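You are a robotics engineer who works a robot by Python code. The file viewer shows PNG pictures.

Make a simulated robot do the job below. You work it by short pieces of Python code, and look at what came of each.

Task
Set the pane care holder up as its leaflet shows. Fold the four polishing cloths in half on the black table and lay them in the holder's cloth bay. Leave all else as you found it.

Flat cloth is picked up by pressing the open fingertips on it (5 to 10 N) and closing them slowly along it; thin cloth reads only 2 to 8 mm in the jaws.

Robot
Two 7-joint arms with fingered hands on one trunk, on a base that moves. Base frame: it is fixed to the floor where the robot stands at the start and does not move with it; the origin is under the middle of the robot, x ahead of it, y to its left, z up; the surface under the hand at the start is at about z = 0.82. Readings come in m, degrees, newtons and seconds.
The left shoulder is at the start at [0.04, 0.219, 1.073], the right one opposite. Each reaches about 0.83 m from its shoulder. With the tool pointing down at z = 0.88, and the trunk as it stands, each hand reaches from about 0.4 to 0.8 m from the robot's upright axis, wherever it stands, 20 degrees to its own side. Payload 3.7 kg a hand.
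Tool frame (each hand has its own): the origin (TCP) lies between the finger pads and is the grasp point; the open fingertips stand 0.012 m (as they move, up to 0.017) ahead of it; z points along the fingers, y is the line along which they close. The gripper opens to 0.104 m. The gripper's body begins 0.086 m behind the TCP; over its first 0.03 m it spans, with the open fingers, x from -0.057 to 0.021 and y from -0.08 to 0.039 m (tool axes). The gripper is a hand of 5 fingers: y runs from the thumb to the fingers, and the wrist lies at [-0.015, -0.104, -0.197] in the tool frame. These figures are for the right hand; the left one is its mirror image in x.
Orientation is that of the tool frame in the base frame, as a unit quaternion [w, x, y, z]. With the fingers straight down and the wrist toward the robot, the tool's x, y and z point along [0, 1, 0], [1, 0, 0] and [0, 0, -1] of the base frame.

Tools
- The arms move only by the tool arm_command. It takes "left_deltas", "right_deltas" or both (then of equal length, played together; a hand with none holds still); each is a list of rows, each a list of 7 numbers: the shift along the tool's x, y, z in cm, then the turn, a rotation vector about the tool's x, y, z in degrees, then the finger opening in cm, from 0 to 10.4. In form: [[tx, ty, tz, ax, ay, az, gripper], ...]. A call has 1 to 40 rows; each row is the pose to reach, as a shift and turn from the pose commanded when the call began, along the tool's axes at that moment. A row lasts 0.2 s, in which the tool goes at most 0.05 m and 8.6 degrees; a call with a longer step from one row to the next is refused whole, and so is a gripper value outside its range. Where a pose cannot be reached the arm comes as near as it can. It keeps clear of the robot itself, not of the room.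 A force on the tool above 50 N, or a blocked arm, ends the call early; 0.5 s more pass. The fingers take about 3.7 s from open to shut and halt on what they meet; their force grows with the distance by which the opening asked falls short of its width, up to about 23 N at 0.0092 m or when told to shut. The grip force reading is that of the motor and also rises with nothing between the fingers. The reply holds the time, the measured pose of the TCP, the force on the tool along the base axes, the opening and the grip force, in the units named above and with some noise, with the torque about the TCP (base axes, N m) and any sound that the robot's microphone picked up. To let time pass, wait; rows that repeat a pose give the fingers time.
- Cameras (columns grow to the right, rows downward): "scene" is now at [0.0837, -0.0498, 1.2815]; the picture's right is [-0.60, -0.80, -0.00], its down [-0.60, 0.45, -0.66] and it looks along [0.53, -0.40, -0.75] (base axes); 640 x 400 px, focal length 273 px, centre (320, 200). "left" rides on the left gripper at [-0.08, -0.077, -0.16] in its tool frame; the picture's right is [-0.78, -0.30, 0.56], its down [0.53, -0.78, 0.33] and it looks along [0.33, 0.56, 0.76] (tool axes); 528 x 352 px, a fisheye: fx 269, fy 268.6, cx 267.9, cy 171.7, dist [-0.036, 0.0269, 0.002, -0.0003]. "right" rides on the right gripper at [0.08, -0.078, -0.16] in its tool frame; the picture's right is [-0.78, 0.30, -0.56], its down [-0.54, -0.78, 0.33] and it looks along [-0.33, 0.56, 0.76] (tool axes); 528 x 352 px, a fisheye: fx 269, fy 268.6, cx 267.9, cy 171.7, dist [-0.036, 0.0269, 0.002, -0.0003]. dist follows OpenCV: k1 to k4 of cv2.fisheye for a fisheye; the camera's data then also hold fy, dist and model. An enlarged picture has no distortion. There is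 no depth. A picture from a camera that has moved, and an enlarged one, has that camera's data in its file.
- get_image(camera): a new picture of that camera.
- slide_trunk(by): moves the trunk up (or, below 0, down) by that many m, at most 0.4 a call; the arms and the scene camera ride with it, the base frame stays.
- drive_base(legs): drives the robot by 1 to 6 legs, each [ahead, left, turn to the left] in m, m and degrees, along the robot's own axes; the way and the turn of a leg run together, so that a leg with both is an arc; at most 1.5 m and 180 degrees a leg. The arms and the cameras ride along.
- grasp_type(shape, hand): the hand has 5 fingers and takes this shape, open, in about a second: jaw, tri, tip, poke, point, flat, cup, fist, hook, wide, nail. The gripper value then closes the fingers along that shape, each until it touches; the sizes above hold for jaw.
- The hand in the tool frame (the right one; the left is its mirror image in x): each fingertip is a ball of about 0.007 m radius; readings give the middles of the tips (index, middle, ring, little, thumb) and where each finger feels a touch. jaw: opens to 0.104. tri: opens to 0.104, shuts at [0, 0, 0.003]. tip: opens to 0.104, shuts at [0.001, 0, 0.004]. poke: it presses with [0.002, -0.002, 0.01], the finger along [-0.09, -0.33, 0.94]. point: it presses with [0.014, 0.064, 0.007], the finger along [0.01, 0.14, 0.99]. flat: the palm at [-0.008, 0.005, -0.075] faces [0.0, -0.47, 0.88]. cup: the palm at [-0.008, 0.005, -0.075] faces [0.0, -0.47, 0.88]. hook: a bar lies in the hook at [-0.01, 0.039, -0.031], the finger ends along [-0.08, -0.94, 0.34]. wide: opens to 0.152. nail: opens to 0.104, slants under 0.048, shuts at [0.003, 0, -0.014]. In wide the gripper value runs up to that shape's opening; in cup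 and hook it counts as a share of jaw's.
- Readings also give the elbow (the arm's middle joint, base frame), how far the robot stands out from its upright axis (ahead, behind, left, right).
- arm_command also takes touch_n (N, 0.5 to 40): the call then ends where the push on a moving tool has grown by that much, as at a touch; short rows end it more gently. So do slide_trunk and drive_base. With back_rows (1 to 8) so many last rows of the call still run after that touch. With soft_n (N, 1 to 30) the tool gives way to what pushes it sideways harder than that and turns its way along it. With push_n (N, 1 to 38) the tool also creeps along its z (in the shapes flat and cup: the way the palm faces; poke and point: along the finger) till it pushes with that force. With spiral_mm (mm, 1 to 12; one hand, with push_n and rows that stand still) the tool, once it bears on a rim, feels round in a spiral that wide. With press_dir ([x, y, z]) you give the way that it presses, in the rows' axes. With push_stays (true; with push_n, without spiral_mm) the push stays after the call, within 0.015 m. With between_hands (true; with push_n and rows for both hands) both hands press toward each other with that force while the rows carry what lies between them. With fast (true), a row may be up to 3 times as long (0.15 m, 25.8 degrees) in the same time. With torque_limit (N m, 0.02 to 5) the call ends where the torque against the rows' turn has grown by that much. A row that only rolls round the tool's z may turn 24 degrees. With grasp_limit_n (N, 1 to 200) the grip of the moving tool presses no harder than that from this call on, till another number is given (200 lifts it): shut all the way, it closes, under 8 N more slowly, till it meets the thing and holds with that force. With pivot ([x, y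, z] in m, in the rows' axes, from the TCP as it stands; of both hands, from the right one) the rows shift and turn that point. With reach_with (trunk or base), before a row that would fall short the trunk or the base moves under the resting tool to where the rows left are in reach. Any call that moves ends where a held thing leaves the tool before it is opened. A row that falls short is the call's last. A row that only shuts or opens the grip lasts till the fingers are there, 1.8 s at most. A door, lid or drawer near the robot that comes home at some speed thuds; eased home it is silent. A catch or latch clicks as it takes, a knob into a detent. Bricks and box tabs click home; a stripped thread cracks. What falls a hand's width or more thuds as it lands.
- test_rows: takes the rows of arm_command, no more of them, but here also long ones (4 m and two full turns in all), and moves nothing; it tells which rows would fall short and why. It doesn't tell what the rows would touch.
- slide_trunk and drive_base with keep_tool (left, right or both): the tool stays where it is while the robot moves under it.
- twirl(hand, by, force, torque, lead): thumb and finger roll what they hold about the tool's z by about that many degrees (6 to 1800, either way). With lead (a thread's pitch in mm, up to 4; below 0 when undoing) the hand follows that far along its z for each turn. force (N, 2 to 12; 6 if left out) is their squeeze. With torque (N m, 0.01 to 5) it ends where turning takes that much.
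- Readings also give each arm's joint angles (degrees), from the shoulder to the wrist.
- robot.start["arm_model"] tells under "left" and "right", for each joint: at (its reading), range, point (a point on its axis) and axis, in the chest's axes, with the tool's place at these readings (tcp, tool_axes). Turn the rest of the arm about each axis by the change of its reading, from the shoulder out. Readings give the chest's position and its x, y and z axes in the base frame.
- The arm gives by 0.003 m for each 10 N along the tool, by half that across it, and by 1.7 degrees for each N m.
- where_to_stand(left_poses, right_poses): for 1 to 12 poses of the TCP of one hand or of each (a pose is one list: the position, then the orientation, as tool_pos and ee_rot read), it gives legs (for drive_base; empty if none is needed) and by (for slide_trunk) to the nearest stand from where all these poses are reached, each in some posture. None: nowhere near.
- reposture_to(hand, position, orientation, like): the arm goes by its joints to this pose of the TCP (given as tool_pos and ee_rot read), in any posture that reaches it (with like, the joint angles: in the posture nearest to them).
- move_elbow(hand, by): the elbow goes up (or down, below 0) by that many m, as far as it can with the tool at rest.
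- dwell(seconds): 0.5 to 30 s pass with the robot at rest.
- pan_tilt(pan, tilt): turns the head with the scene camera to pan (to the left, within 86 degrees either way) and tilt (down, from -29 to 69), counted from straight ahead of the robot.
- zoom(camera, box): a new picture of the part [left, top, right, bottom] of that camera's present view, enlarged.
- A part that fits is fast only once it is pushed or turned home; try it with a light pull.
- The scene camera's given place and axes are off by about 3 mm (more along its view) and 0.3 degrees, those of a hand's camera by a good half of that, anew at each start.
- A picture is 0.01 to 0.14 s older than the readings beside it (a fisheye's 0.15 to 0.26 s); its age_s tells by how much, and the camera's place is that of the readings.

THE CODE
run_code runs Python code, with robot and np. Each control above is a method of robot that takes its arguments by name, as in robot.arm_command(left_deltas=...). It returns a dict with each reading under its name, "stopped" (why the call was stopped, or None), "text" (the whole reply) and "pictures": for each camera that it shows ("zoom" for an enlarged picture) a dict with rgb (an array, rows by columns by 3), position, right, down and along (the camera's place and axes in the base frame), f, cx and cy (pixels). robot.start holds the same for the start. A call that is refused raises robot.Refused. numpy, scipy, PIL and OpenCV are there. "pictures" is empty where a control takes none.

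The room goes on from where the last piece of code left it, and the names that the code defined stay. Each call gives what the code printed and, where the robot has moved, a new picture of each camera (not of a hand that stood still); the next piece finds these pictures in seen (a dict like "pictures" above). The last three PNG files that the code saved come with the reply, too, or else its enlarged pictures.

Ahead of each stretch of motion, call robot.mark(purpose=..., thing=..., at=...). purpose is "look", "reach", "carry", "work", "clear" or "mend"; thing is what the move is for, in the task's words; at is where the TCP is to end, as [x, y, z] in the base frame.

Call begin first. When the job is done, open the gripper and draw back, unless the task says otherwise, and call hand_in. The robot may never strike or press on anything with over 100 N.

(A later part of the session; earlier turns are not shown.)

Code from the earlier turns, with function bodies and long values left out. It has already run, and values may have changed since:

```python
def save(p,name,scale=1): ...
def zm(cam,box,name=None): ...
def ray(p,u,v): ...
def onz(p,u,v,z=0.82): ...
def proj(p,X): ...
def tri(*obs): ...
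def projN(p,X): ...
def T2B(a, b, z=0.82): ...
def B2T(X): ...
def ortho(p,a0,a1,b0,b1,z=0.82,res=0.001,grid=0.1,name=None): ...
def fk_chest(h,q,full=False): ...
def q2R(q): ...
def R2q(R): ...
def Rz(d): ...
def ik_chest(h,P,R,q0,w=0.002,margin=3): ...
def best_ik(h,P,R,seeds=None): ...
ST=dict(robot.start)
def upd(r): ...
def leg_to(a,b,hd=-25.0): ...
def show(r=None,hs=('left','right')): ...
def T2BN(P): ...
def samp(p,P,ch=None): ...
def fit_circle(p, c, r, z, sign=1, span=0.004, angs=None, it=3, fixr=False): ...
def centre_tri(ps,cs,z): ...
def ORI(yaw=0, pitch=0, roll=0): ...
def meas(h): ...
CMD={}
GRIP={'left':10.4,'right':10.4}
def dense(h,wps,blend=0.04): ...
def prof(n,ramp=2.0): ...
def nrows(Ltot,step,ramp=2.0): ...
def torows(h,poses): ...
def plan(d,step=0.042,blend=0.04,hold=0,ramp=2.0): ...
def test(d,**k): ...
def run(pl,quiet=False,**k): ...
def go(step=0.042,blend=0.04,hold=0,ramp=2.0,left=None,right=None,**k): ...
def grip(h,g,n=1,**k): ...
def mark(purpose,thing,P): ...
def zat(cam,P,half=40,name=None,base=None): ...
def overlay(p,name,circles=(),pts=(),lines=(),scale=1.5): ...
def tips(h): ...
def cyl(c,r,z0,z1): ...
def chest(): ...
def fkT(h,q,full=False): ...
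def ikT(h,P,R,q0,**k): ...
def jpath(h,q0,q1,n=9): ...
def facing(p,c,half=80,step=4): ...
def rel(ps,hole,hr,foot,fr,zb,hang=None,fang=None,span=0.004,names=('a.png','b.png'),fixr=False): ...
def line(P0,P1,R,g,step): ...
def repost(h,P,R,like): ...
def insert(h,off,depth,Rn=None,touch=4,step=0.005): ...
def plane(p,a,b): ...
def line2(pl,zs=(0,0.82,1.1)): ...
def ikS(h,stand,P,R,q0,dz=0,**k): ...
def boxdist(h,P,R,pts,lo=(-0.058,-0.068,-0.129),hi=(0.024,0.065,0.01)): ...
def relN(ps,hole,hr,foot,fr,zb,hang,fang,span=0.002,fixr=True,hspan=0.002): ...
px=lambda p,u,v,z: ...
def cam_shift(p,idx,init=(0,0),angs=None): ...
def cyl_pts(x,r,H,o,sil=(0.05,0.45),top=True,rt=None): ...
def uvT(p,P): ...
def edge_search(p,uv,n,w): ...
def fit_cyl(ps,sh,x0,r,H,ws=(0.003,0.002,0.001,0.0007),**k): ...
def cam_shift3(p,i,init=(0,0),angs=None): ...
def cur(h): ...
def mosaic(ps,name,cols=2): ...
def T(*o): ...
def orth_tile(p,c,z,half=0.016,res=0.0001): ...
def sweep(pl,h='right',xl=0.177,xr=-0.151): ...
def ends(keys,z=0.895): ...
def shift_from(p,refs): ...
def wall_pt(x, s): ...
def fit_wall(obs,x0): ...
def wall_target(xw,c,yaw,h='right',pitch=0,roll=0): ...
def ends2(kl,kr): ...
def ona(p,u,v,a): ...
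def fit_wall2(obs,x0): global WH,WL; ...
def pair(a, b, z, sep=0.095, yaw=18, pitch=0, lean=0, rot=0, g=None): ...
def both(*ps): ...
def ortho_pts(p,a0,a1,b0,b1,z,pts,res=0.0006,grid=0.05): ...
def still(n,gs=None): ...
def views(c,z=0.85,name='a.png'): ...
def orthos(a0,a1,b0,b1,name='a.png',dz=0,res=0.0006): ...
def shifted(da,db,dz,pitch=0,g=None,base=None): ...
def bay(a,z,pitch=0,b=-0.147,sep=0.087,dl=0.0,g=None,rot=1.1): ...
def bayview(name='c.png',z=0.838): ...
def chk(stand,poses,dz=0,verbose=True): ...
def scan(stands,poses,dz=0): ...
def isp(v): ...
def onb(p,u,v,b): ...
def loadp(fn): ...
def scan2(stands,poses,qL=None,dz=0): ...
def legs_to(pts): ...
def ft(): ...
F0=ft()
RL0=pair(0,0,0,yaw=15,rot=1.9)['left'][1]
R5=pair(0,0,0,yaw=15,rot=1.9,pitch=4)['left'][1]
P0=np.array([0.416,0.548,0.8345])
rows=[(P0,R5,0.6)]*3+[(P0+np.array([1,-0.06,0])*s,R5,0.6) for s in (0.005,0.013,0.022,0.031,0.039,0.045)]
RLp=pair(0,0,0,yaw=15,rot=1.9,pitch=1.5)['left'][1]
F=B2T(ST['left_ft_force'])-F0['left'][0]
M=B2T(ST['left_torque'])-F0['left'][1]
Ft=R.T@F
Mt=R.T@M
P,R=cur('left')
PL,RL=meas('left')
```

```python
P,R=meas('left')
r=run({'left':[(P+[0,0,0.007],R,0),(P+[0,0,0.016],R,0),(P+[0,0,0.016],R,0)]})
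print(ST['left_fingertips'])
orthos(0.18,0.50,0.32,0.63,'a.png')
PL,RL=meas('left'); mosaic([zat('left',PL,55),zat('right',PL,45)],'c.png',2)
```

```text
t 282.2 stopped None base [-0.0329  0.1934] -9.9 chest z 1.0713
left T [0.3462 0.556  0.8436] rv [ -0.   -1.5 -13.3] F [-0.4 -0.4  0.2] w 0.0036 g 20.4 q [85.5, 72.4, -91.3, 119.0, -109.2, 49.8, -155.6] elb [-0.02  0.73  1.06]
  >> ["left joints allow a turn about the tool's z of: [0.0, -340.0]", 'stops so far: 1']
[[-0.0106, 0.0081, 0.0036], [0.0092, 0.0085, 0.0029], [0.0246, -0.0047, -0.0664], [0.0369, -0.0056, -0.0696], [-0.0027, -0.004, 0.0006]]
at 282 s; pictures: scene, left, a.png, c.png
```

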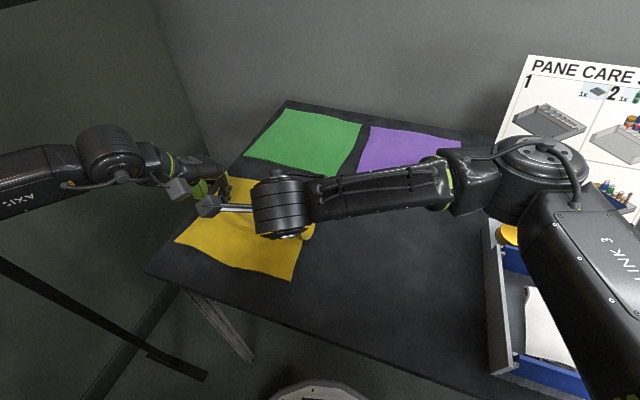

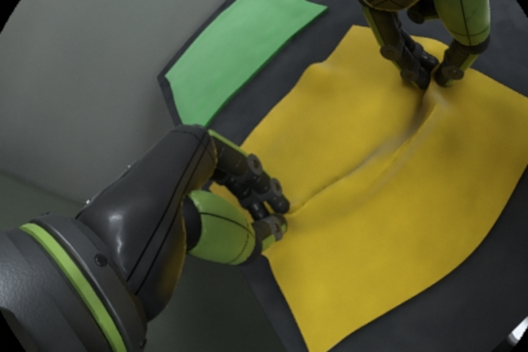

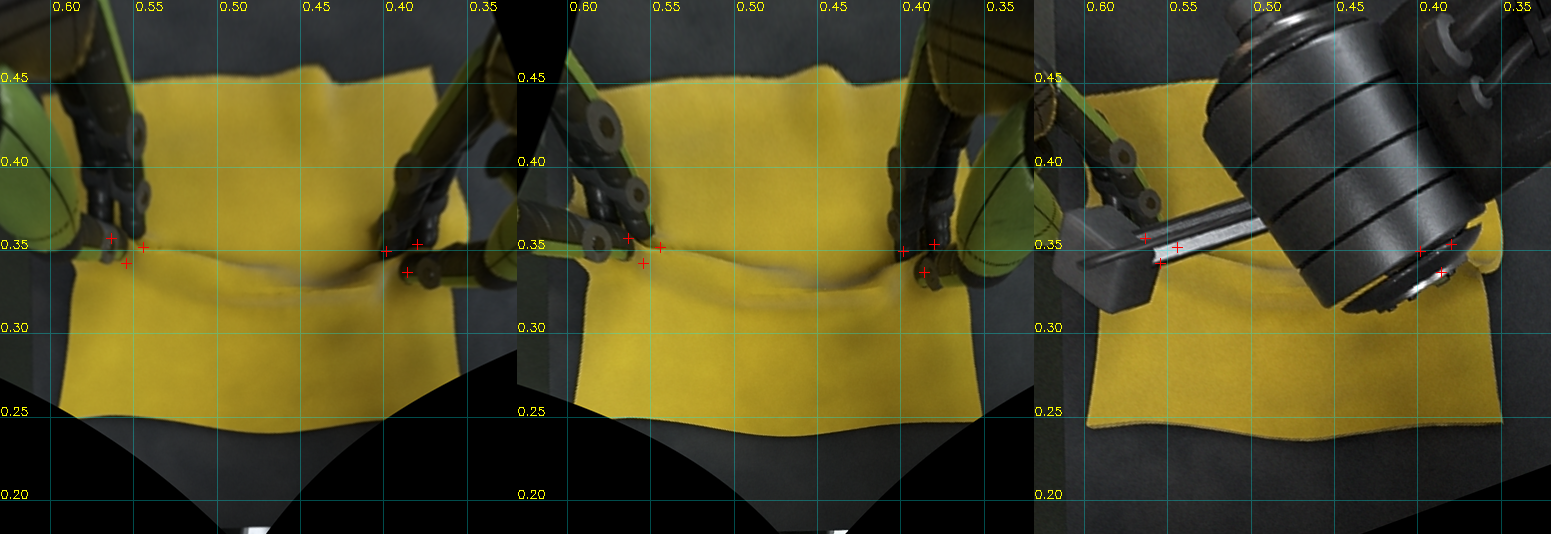

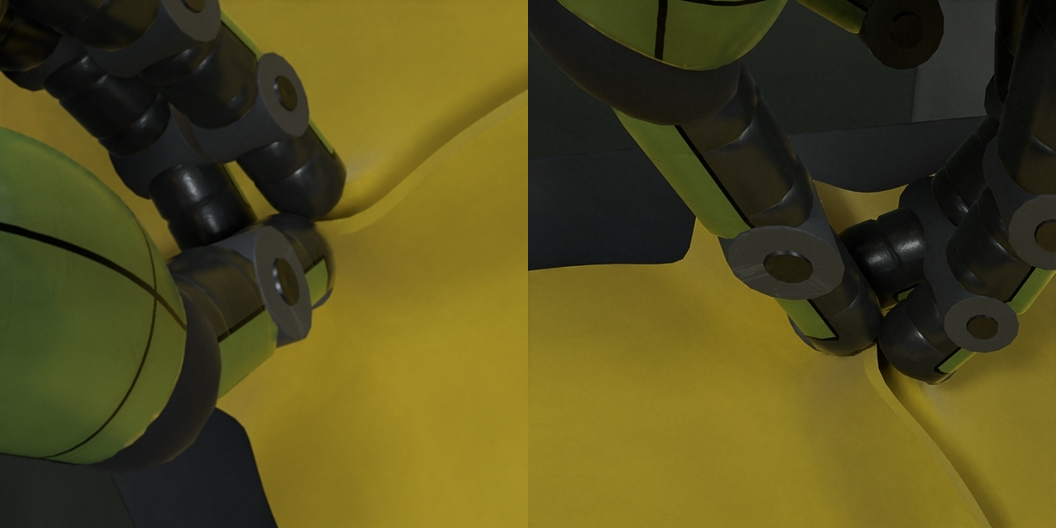

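```python
mark('work','yellow cloth',(0.345,0.472,0.875))
PL,RL=meas('left'); PR,RR_=meas('right')
r=go(left=[(np.array([0.345,0.556,0.872]),RL0,0)],right=[(np.array([0.343,0.386,0.874]),RR_,0)],step=0.012,hold=1)
print(ST['left_fingertips'])
orthos(0.18,0.50,0.32,0.63,'a.png')
PL,RL=meas('left'); mosaic([zat('left',PL,90),zat('right',PL,70)],'c.png',2)
```

```text
t 283.9 stopped None base [-0.0329  0.1934] -9.9 chest z 1.0714
left T [0.3452 0.5561 0.8719] rv [ -0.1  -0.4 -13.3] F [-0.3 -0.1 -0.2] w 0.0034 g 20.0 q [88.7, 72.2, -88.8, 119.0, -104.0, 54.9, -157.3] elb [-0.01  0.73  1.07]
right T [0.3425 0.3852 0.8704] rv [ 0.  -0.4 16.9] F [-0.1  0.2  0.1] w 0.005 g 19.9 q [89.6, 3.7, -90.4, 108.0, 52.7, -97.3, 100.2] elb [0.37 0.07 1.07]
  >> ["left joints allow a turn about the tool's z of: [0.0, -340.0]", "right joints allow a turn about the tool's z of: [90.0, -220.0]", 'stops so far: 1']
[[-0.0106, 0.0076, 0.0037], [0.0092, 0.0085, 0.0029], [0.0246, -0.0047, -0.0664], [0.0369, -0.0056, -0.0696], [-0.0027, -0.004, 0.0006]]
at 284 s; pictures: scene, right, left, a.png, c.png
```

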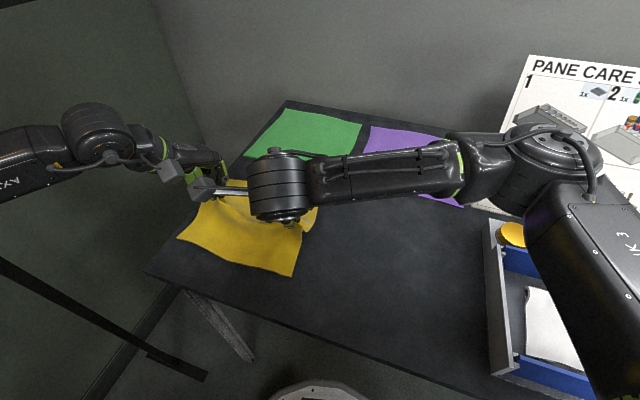

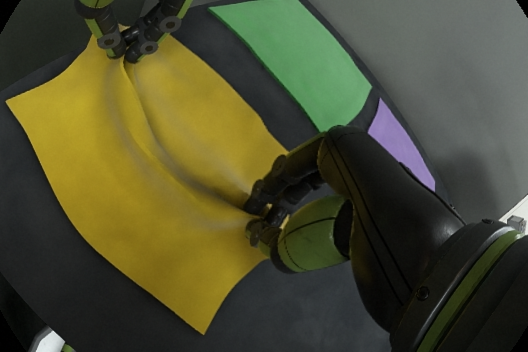

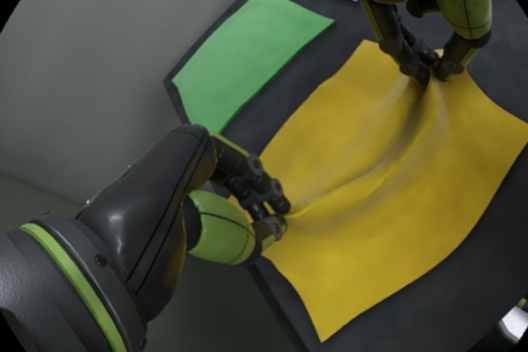

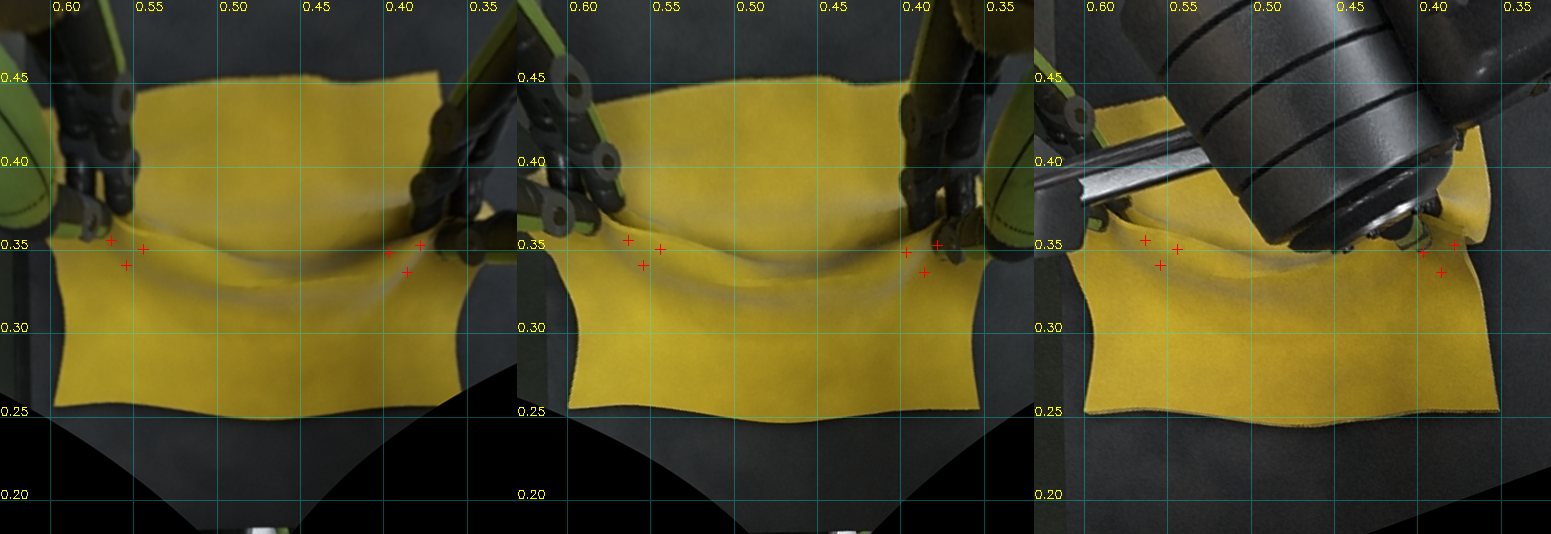

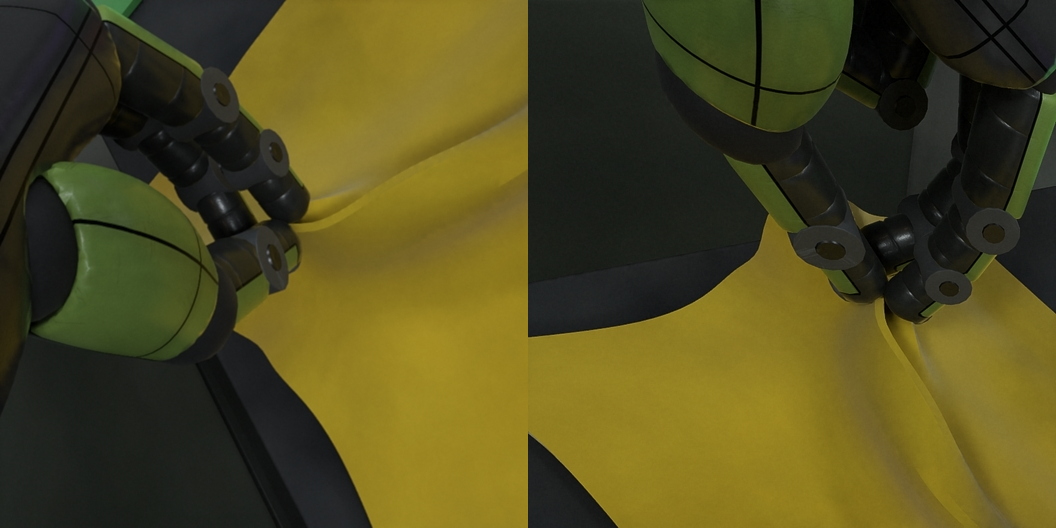

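```python
mark('work','yellow cloth',(0.40,0.465,0.968))
def pz(p,dl=-0.0025,dr=0.0025):
    p['left']=(p['left'][0]+[0,0,dl],)+p['left'][1:]; p['right']=(p['right'][0]+[0,0,dr],)+p['right'][1:]; return p
bs=B2T(list(ST['robot x, y, heading'][:2])+[0])[:2]; hd=ST['robot x, y, heading'][2]+25
c=np.append(bs,0)+Rz(hd)@np.array([0.555,0.13,0]); print(c,hd)
up=pz(pair(0.344,0.471,0.955,sep=0.087,yaw=15,rot=0.5,g=0))
fw=pz(pair(c[0],c[1],0.972,sep=0.088,yaw=15,rot=hd,g=0))
d=both(up,fw); test(d,step=0.022)
r=go(step=0.022,blend=0.03,**d)
views((c[0],c[1]),0.9)
```

```text
[0.469  0.4635 0.    ] 15.1
13 every row is in reach
left fingertips at the last pose, as now bent (base frame): [[0.638, 0.296, 0.965], [0.647, 0.313, 0.966], [0.643, 0.333, 1.035], [0.646, 0.344, 1.039], [0.632, 0.308, 0.968]]
right fingertips at the last pose, as now bent (base frame): [[0.615, 0.145, 0.97], [0.614, 0.126, 0.972], [0.605, 0.11, 1.039], [0.604, 0.098, 1.044], [0.6, 0.137, 0.973]]
t 286.8 stopped None base [-0.0329  0.1934] -9.9 chest z 1.0714
left T [0.4467 0.5493 0.9687] rv [-0.1  0.2 -0. ] F [-0.3 -0.4  0.2] w 0.0031 g 19.4 q [99.3, 52.3, -84.9, 98.5, -102.3, 70.2, -146.3] elb [0.09 0.7  1.11]
right T [0.4926 0.3793 0.9744] rv [ 0.2  0.1 29.9] F [-0.3  0.3  0.1] w 0.0048 g 19.1 q [98.4, 12.4, -82.6, 83.7, 66.3, -79.5, 58.0] elb [0.38 0.02 1.12]
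  >> ["left joints allow a turn about the tool's z of: [10.0, -150.0]", "right joints allow a turn about the tool's z of: [90.0, -100.0]", 'stops so far: 1']
at 287 s; pictures: scene, right, left, a.png, b.png
```

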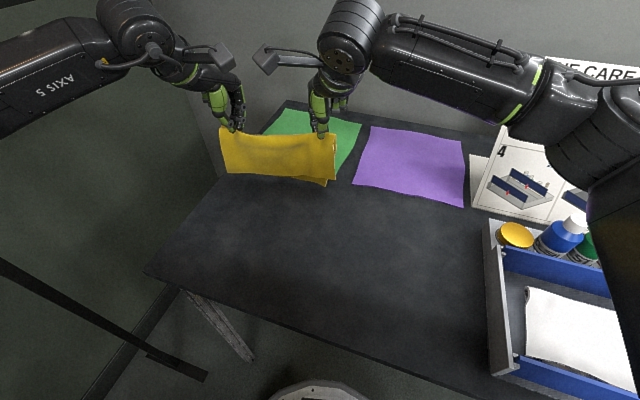

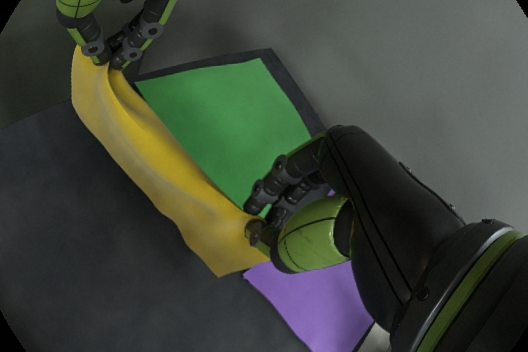

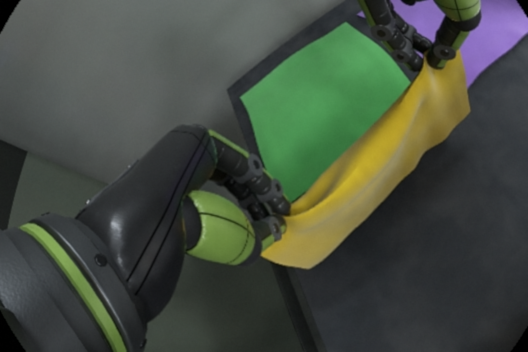

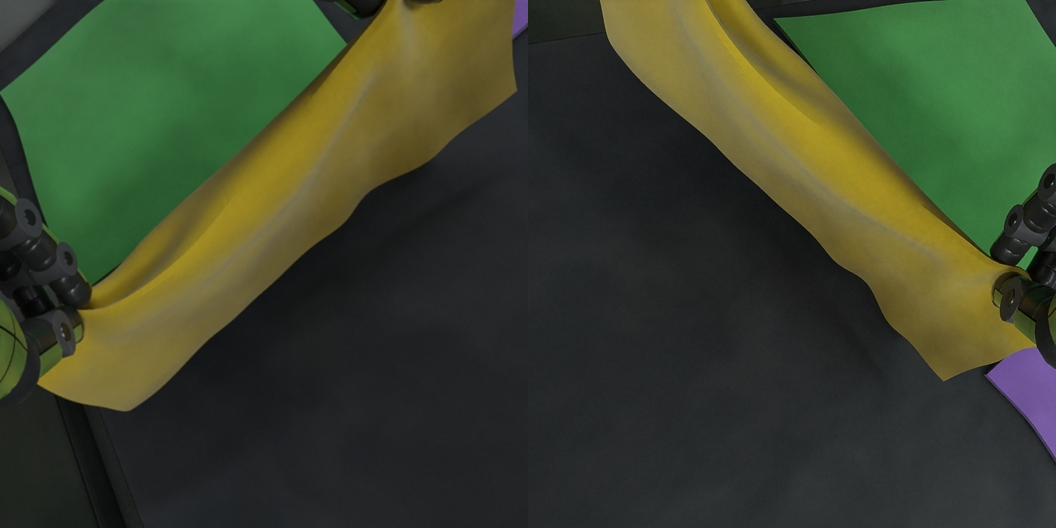

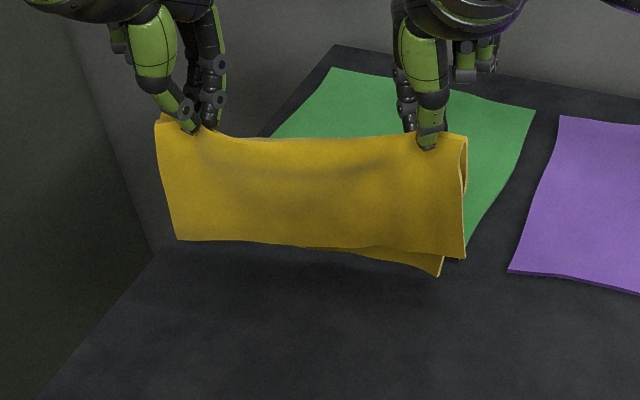

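```python
mark('carry','yellow cloth',(0.345,0.19,0.97))
lg=legs_to([(-0.11,0.085,6),(-0.21,0.055,0)]); print(np.round(lg,3))
r=upd(robot.drive_base(legs=lg)); CMD.clear(); show(r)
zat('scene',(0.345,0.19,0.9),60,'a.png')
```

```text
[[-0.096 -0.093 -9.1  ]
 [-0.101 -0.025 -6.   ]]
t 290.1 stopped None base [-0.2064  0.0582] -25.1 chest z 1.0713
left T [0.3494 0.2746 0.9688] rv [  0.2   0.1 -14.7] F [-0.1 -0.4 -0.1] w 0.0031 g 20.2 q [99.4, 52.1, -85.0, 98.6, -102.8, 70.3, -145.7] elb [0.04 0.51 1.11]
right T [0.3491 0.0989 0.9742] rv [-0.   0.2 14.9] F [-0.   0.5  0.3] w 0.0048 g 20.1 q [98.5, 12.3, -82.7, 83.7, 66.1, -79.6, 57.9] elb [ 0.14 -0.21  1.12]
at 290 s; pictures: scene, right, left, a.png
```

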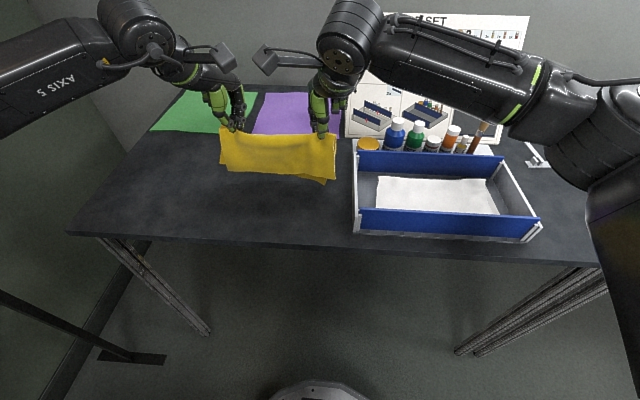

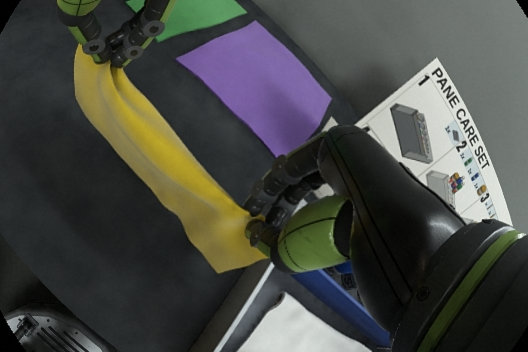

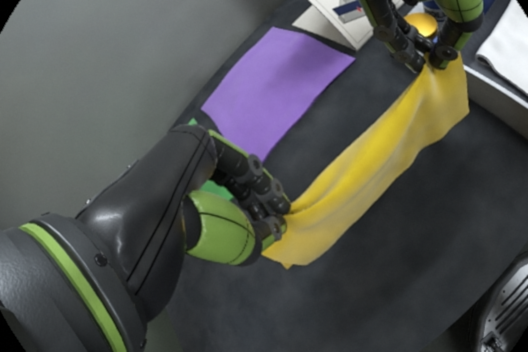

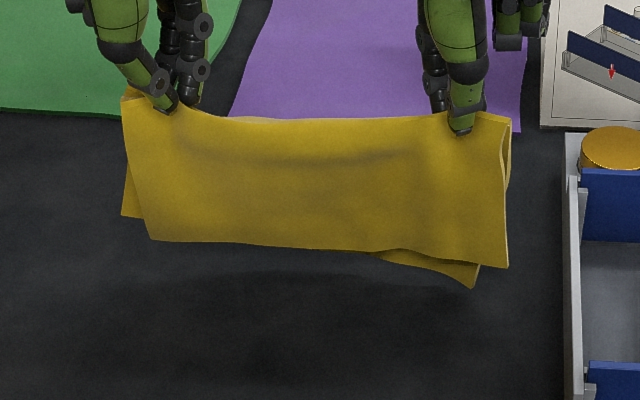

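```python
mark('work','yellow cloth',(0.24,0.19,0.855))
def tp(a,z,pitch=0,g=None,b=0.19,sep=0.088,dl=-0.0025,dr=0.0025): return pz(pair(a,b,z,sep=sep,yaw=15,pitch=pitch,rot=0,g=g),dl,dr)
d=both(tp(0.347,0.932),tp(0.305,0.913,8),tp(0.27,0.883,17,dl=-0.004),tp(0.24,0.855,25,dl=-0.006))
test(d,step=0.02,blend=0.02)
```

```text
12 every row is in reach
left fingertips at the last pose, as now bent (base frame): [[0.334, 0.138, 0.847], [0.346, 0.153, 0.85], [0.322, 0.184, 0.91], [0.326, 0.195, 0.914], [0.331, 0.151, 0.846]]
right fingertips at the last pose, as now bent (base frame): [[0.272, -0.002, 0.856], [0.266, -0.02, 0.86], [0.227, -0.022, 0.917], [0.221, -0.032, 0.922], [0.256, -0.007, 0.854]]
at 290 s; pictures: scene
```

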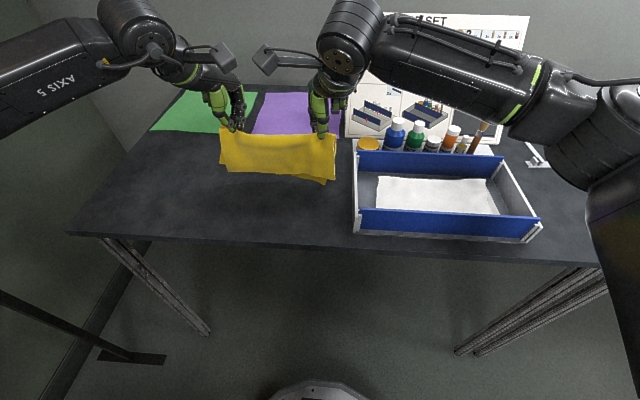

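```python
r=go(step=0.02,blend=0.02,**d)
orthos(0.18,0.44,0.03,0.35,'a.png',dz=0.004)
PL,RL=meas('left'); PR,RR_=meas('right'); mosaic([zat('left',PL,80),zat('right',PL,70),zat('left',PR,70)],'c.png',3)
```

```text
t 296.4 stopped None base [-0.2063  0.0583] -25.1 chest z 1.0723
left T [0.2397 0.2777 0.8492] rv [  3.5 -24.9 -14.7] F [ 0.  -0.5  0. ] w 0.0019 g 20.0 q [26.9, 68.0, -41.7, 139.1, -164.1, 59.8, -125.1] elb [-0.09  0.56  0.96]
right T [0.2398 0.1012 0.8574] rv [ -3.  -24.7  14.8] F [0.2 0.7 0.2] w 0.0046 g 19.8 q [86.7, 13.4, -103.0, 121.9, 19.7, -93.3, 96.4] elb [ 0.15 -0.22  1.05]
  >> ["left joints allow a turn about the tool's z of: [30.0, 0.0]", "right joints allow a turn about the tool's z of: [80.0, -80.0]", 'stops so far: 1']
at 296 s; pictures: scene, right, left, a.png, c.png
```

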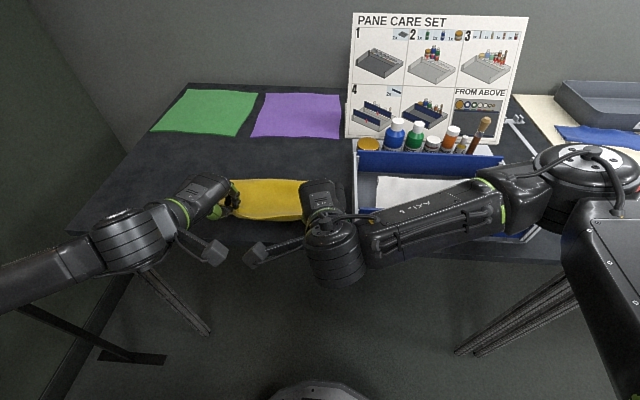

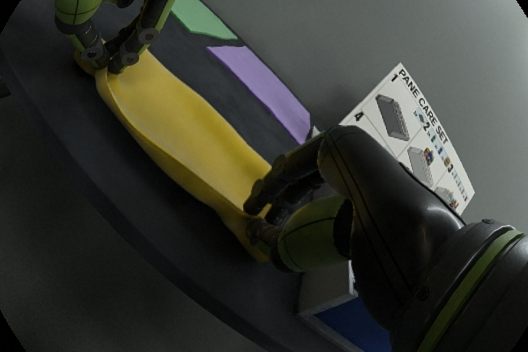

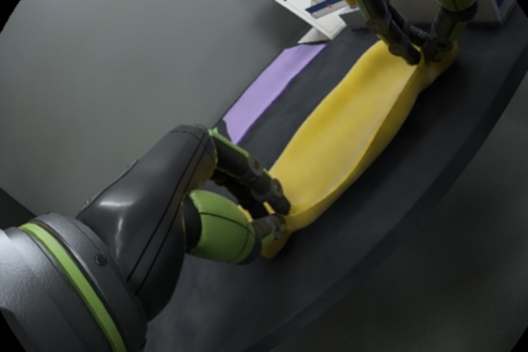

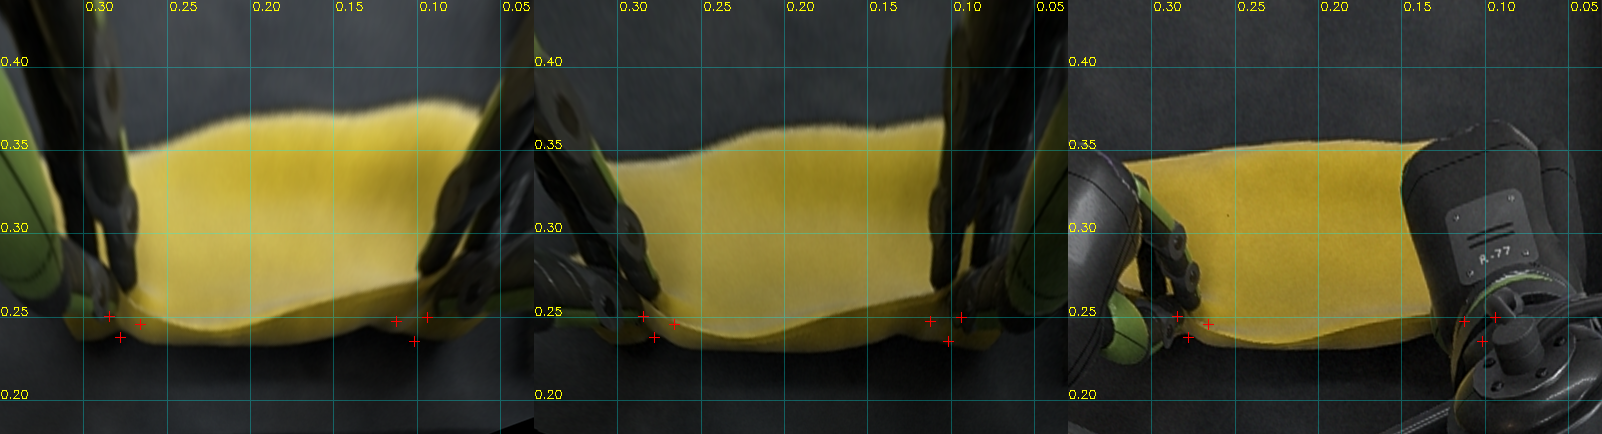

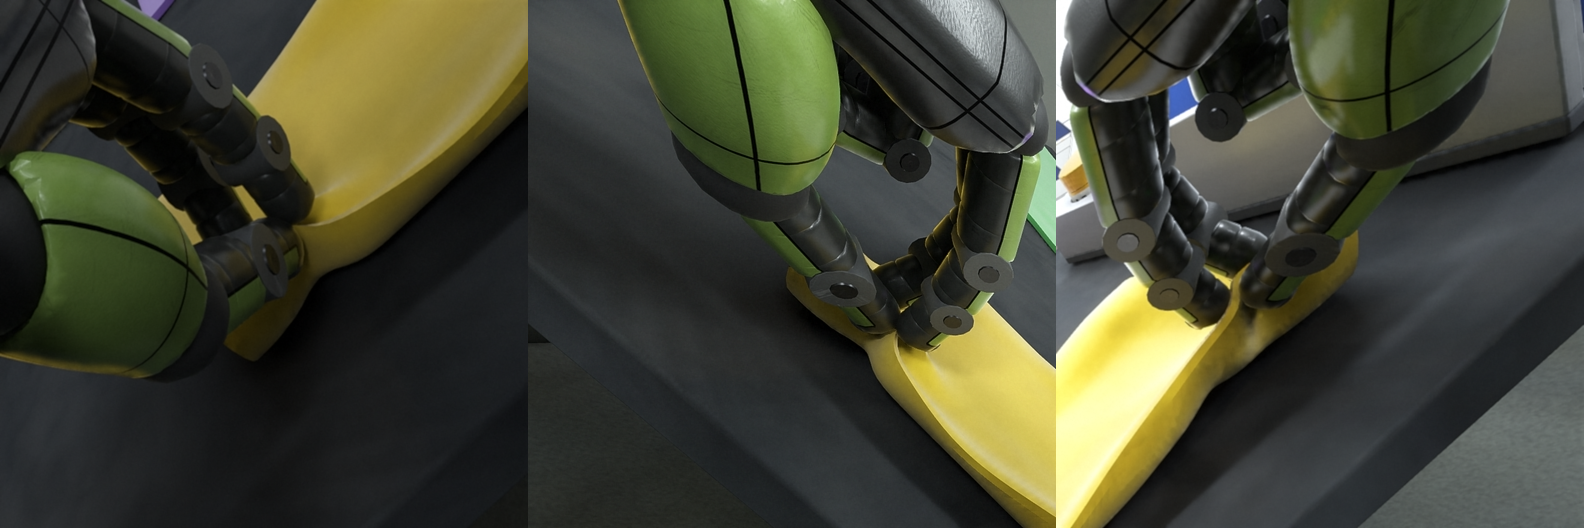

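```python
mark('clear','yellow cloth',(0.23,0.19,0.885))
base={h:cur(h) for h in ('left','right')}
seq=[shifted(-0.004,0,0.0,-2,1.2,base),shifted(-0.011,0,0.0,-6,2.2,base),shifted(-0.02,0,0.004,-11,2.6,base),shifted(-0.026,0,0.014,-16,3.0,base),shifted(-0.022,0,0.027,-21,3.8,base),shifted(-0.012,0,0.034,-25,4.6,base)]
pl=both(*seq)
r=robot.test_rows(**{h+'_deltas':torows(h,p) for h,p in pl.items()}); print(r['text'].split('\n')[0])
r=run(pl)
orthos(0.18,0.44,0.03,0.35,'a.png',dz=0.004)
views((0.28,0.19),0.83,'c.png')
```

```text
every row is in reach
t 298.2 stopped None base [-0.2063  0.0583] -25.1 chest z 1.0697
left T [0.2278 0.2779 0.8836] rv [  0.2  -0.1 -15.1] F [-0.5 -0.1 -0.1] w 0.0446 g 0.1 q [50.6, 60.4, -40.8, 129.2, -121.5, 84.2, -139.4] elb [-0.03  0.54  0.98]
right T [0.2275 0.1016 0.8918] rv [ 0.1 -0.1 15.1] F [-0.3  0.1 -0.2] w 0.0444 g 0.1 q [90.6, 16.2, -86.8, 113.1, 55.1, -87.3, 81.9] elb [ 0.14 -0.23  1.07]
  >> ["left joints allow a turn about the tool's z of: [20.0, -320.0]", "right joints allow a turn about the tool's z of: [120.0, -220.0]", 'stops so far: 1']
at 298 s; pictures: scene, right, left, a.png, c.png, b.png
```

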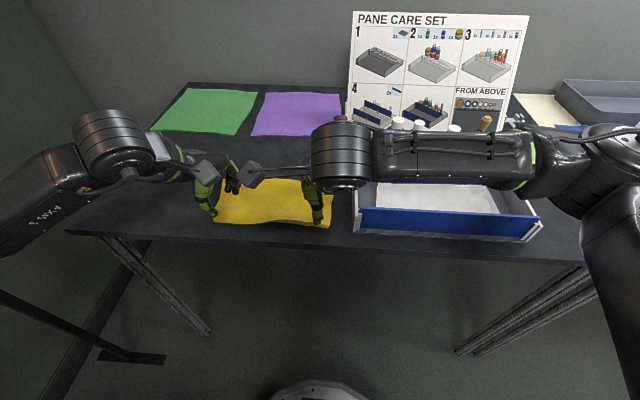

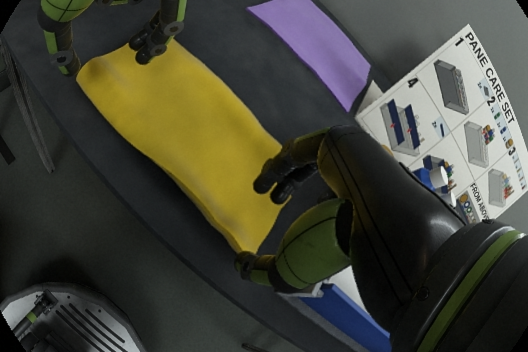

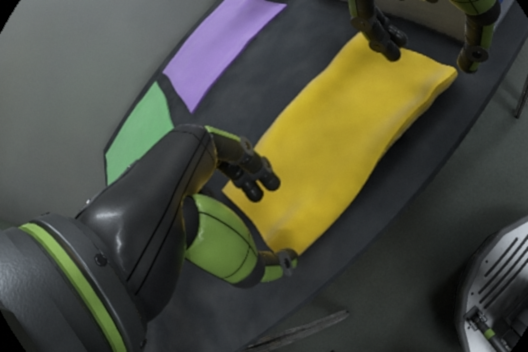

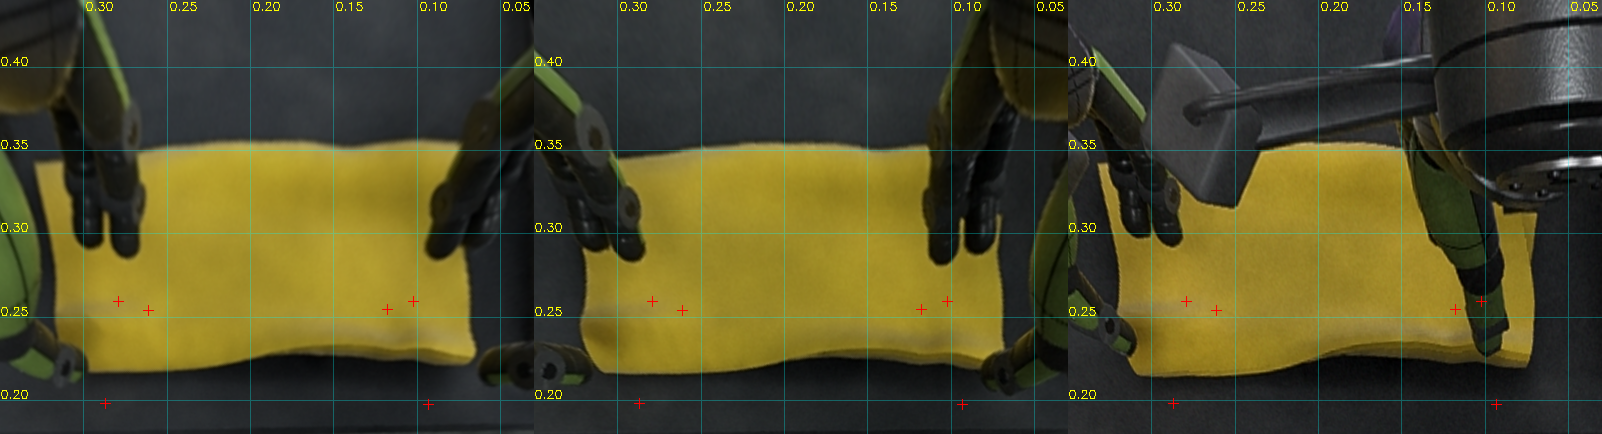

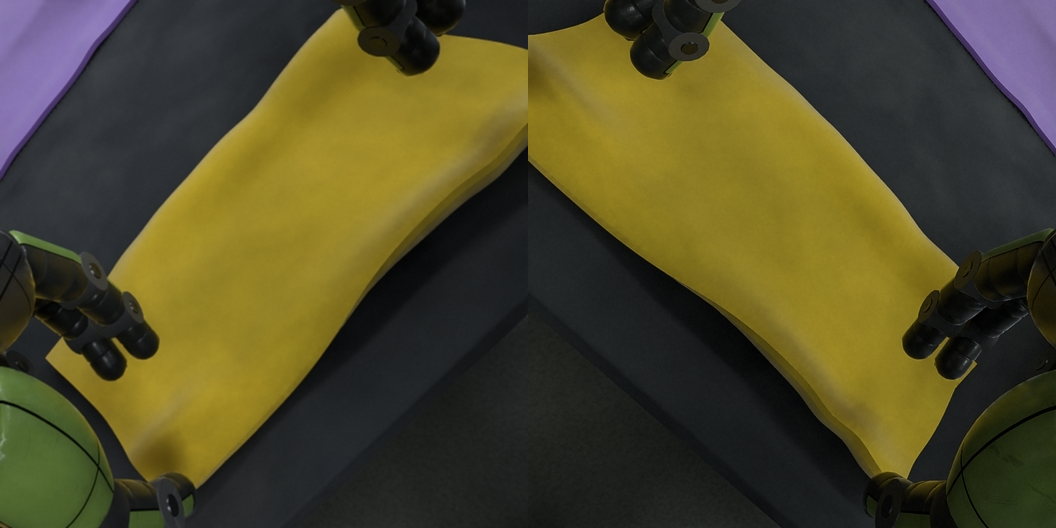

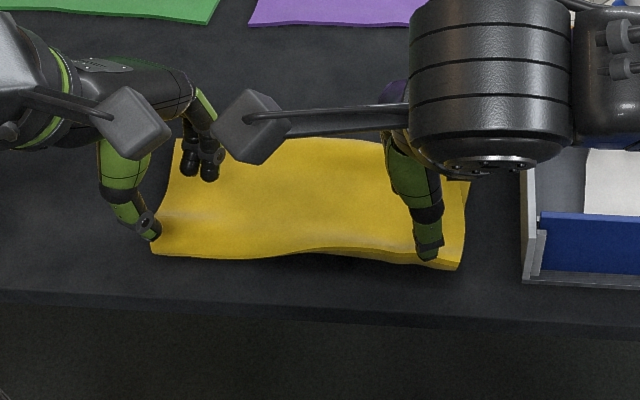

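```python
mark('reach','yellow cloth',(0.227,0.194,0.843))
d=both(tp(0.2255,0.862,7,4.6,b=0.194),tp(0.2255,0.8445,7,4.6,b=0.194))
r=go(step=0.02,blend=0.01,**d)
mark('work','yellow cloth',(0.227,0.194,0.84))
r=run(still(3),push_n=4.5)
PL,RL=meas('left'); PR,RR_=meas('right'); mosaic([zat('left',PL,60),zat('right',PL,50),zat('left',PR,50),zat('right',PR,60)],'c.png',2)
```

```text
t 299.6 stopped None base [-0.2063  0.0583] -25.1 chest z 1.0697
left T [0.2252 0.2814 0.8419] rv [  0.8  -7.1 -15. ] F [-0.2 -0.2  0. ] w 0.0446 g 0.1 q [39.3, 65.5, -42.3, 133.8, -135.5, 71.4, -135.4] elb [-0.06  0.56  0.97]
right T [0.225  0.1054 0.8469] rv [-0.8 -7.1 15.1] F [0.1 0.4 0.2] w 0.0444 g 0.1 q [86.0, 15.0, -93.9, 116.8, 40.2, -87.4, 88.6] elb [ 0.14 -0.23  1.05]
  >> ["left joints allow a turn about the tool's z of: [20.0, -50.0]", "right joints allow a turn about the tool's z of: [100.0, -230.0]", 'stops so far: 1']
t 300.7 stopped None base [-0.2063  0.0583] -25.1 chest z 1.0697
left T [0.2258 0.2814 0.8369] rv [  0.8  -7.1 -14.8] F [-0.4  0.   0.3] w 0.0446 g 0.1 q [38.6, 65.4, -42.7, 133.6, -136.4, 70.7, -135.3] elb [-0.06  0.56  0.97]
right T [0.226  0.106  0.8415] rv [-0.8 -7.1 15.1] F [0.1 0.2 0.4] w 0.0446 g 0.0 q [85.4, 14.9, -94.3, 116.5, 39.5, -87.1, 88.7] elb [ 0.14 -0.23  1.04]
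  >> ["left joints allow a turn about the tool's z of: [20.0, -50.0]", "right joints allow a turn about the tool's z of: [100.0, -230.0]", 'stops so far: 1']
at 301 s; pictures: scene, right, left, c.png
```

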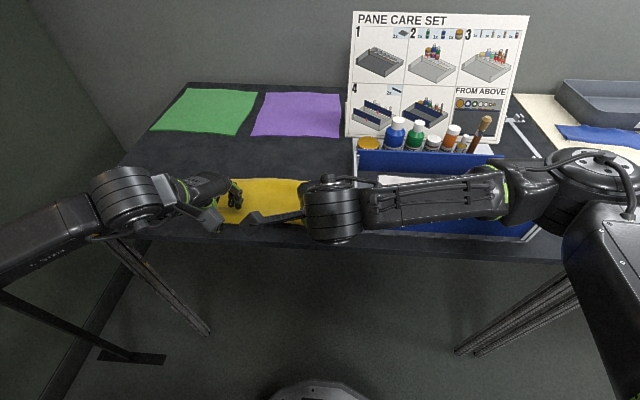

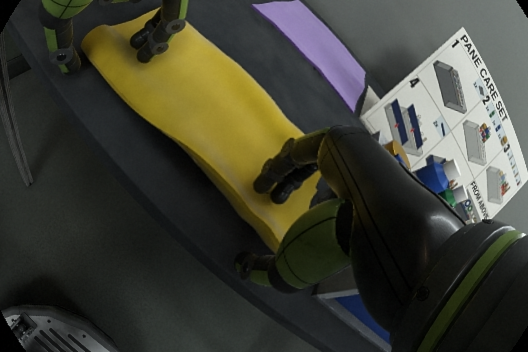

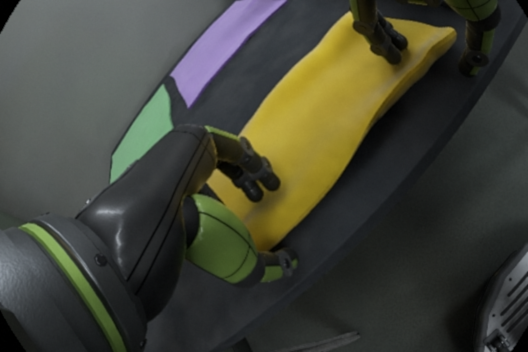

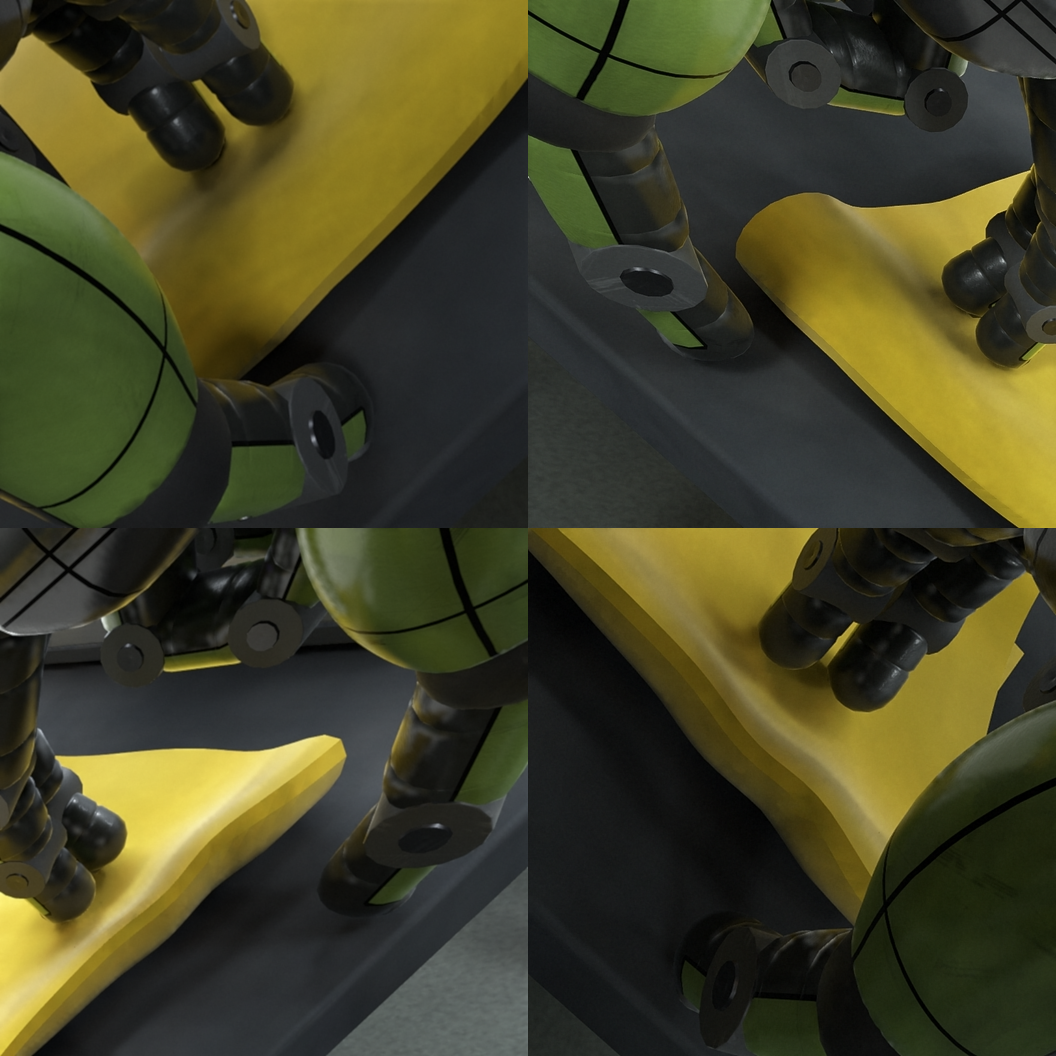

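```python
show(); print(GRIP)
orthos(0.18,0.44,0.03,0.35,'a.png',dz=0.004)
```

```text
t 300.7 stopped None base [-0.2063  0.0583] -25.1 chest z 1.0697
left T [0.2258 0.2814 0.8369] rv [  0.8  -7.1 -14.8] F [-0.4  0.   0.3] w 0.0446 g 0.1 q [38.6, 65.4, -42.7, 133.6, -136.4, 70.7, -135.3] elb [-0.06  0.56  0.97]
right T [0.226  0.106  0.8415] rv [-0.8 -7.1 15.1] F [0.1 0.2 0.4] w 0.0446 g 0.0 q [85.4, 14.9, -94.3, 116.5, 39.5, -87.1, 88.7] elb [ 0.14 -0.23  1.04]
{'left': 4.6, 'right': 4.6}
at 301 s; pictures: a.png
```

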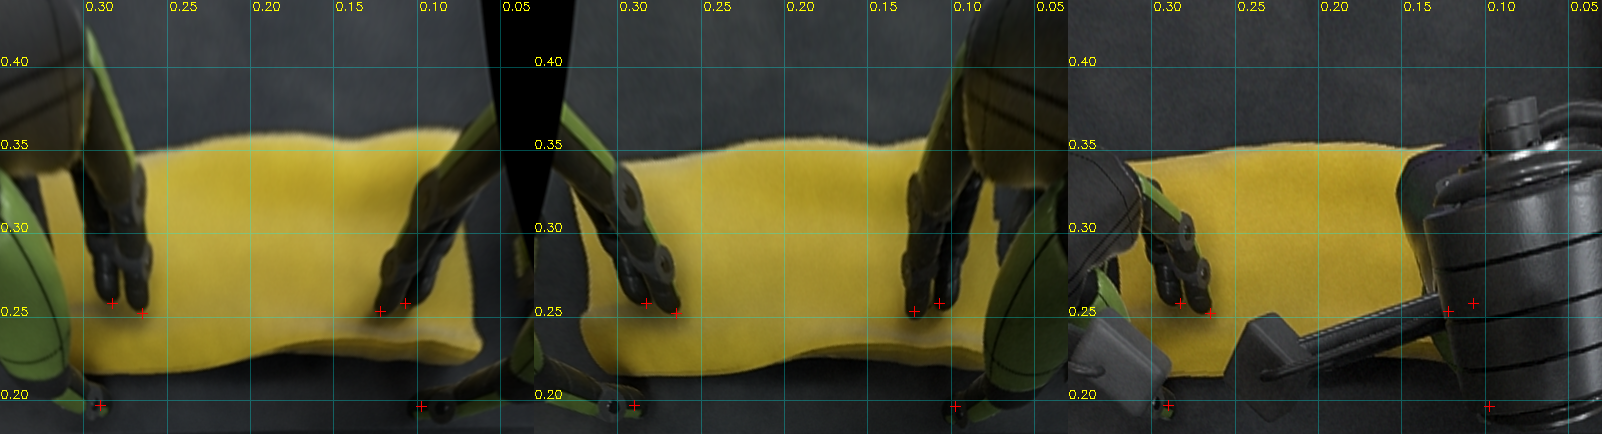

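```python
mark('work','yellow cloth',(0.233,0.194,0.838))
gs=[4.6,4.6,3.9,3.2,2.5,1.8,1.2,0,0]
sh=[0,0,0.0015,0.003,0.0045,0.006,0.007,0.007,0.007]
base={h:cur(h) for h in ('left','right')}
pl={h:[(base[h][0]+[s,0,0],base[h][1],g) for s,g in zip(sh,gs)] for h in base}
r=run(pl,push_n=4.5,grasp_limit_n=20)
print(ST['left_fingertips'],ST['right_fingertips'])
PL,RL=meas('left'); PR,RR_=meas('right'); mosaic([zat('left',PL,60),zat('right',PL,50),zat('left',PR,50),zat('right',PR,60)],'c.png',2)
```

```text
t 304.0 stopped None base [-0.2063  0.0583] -25.1 chest z 1.0696
left T [0.2343 0.2817 0.8357] rv [  0.7  -7.5 -14.8] F [ 1.  -1.5  5.8] w 0.0086 g 19.7 q [38.9, 64.4, -43.0, 131.8, -136.7, 70.1, -136.2] elb [-0.06  0.55  0.96]
right T [0.2329 0.107  0.8389] rv [-0.7 -7.3 15.2] F [-0.   2.4  4.1] w 0.0077 g 20.0 q [85.0, 15.0, -94.4, 115.1, 38.9, -85.7, 87.7] elb [ 0.15 -0.23  1.04]
  >> ["left joints allow a turn about the tool's z of: [20.0, -50.0]", "right joints allow a turn about the tool's z of: [100.0, -230.0]", 'stops so far: 1']
[[-0.0085, 0.0123, 0.0038], [0.0079, 0.0125, 0.0039], [0.0253, -0.0038, -0.0661], [0.0371, -0.0043, -0.0696], [-0.0034, -0.004, 0.0006]] [[0.0087, 0.0168, 0.0034], [-0.01, 0.0134, 0.0037], [-0.024, -0.0073, -0.0608], [-0.0365, -0.0064, -0.068], [0.0018, -0.0003, 0.0018]]
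at 304 s; pictures: scene, right, left, c.png
```

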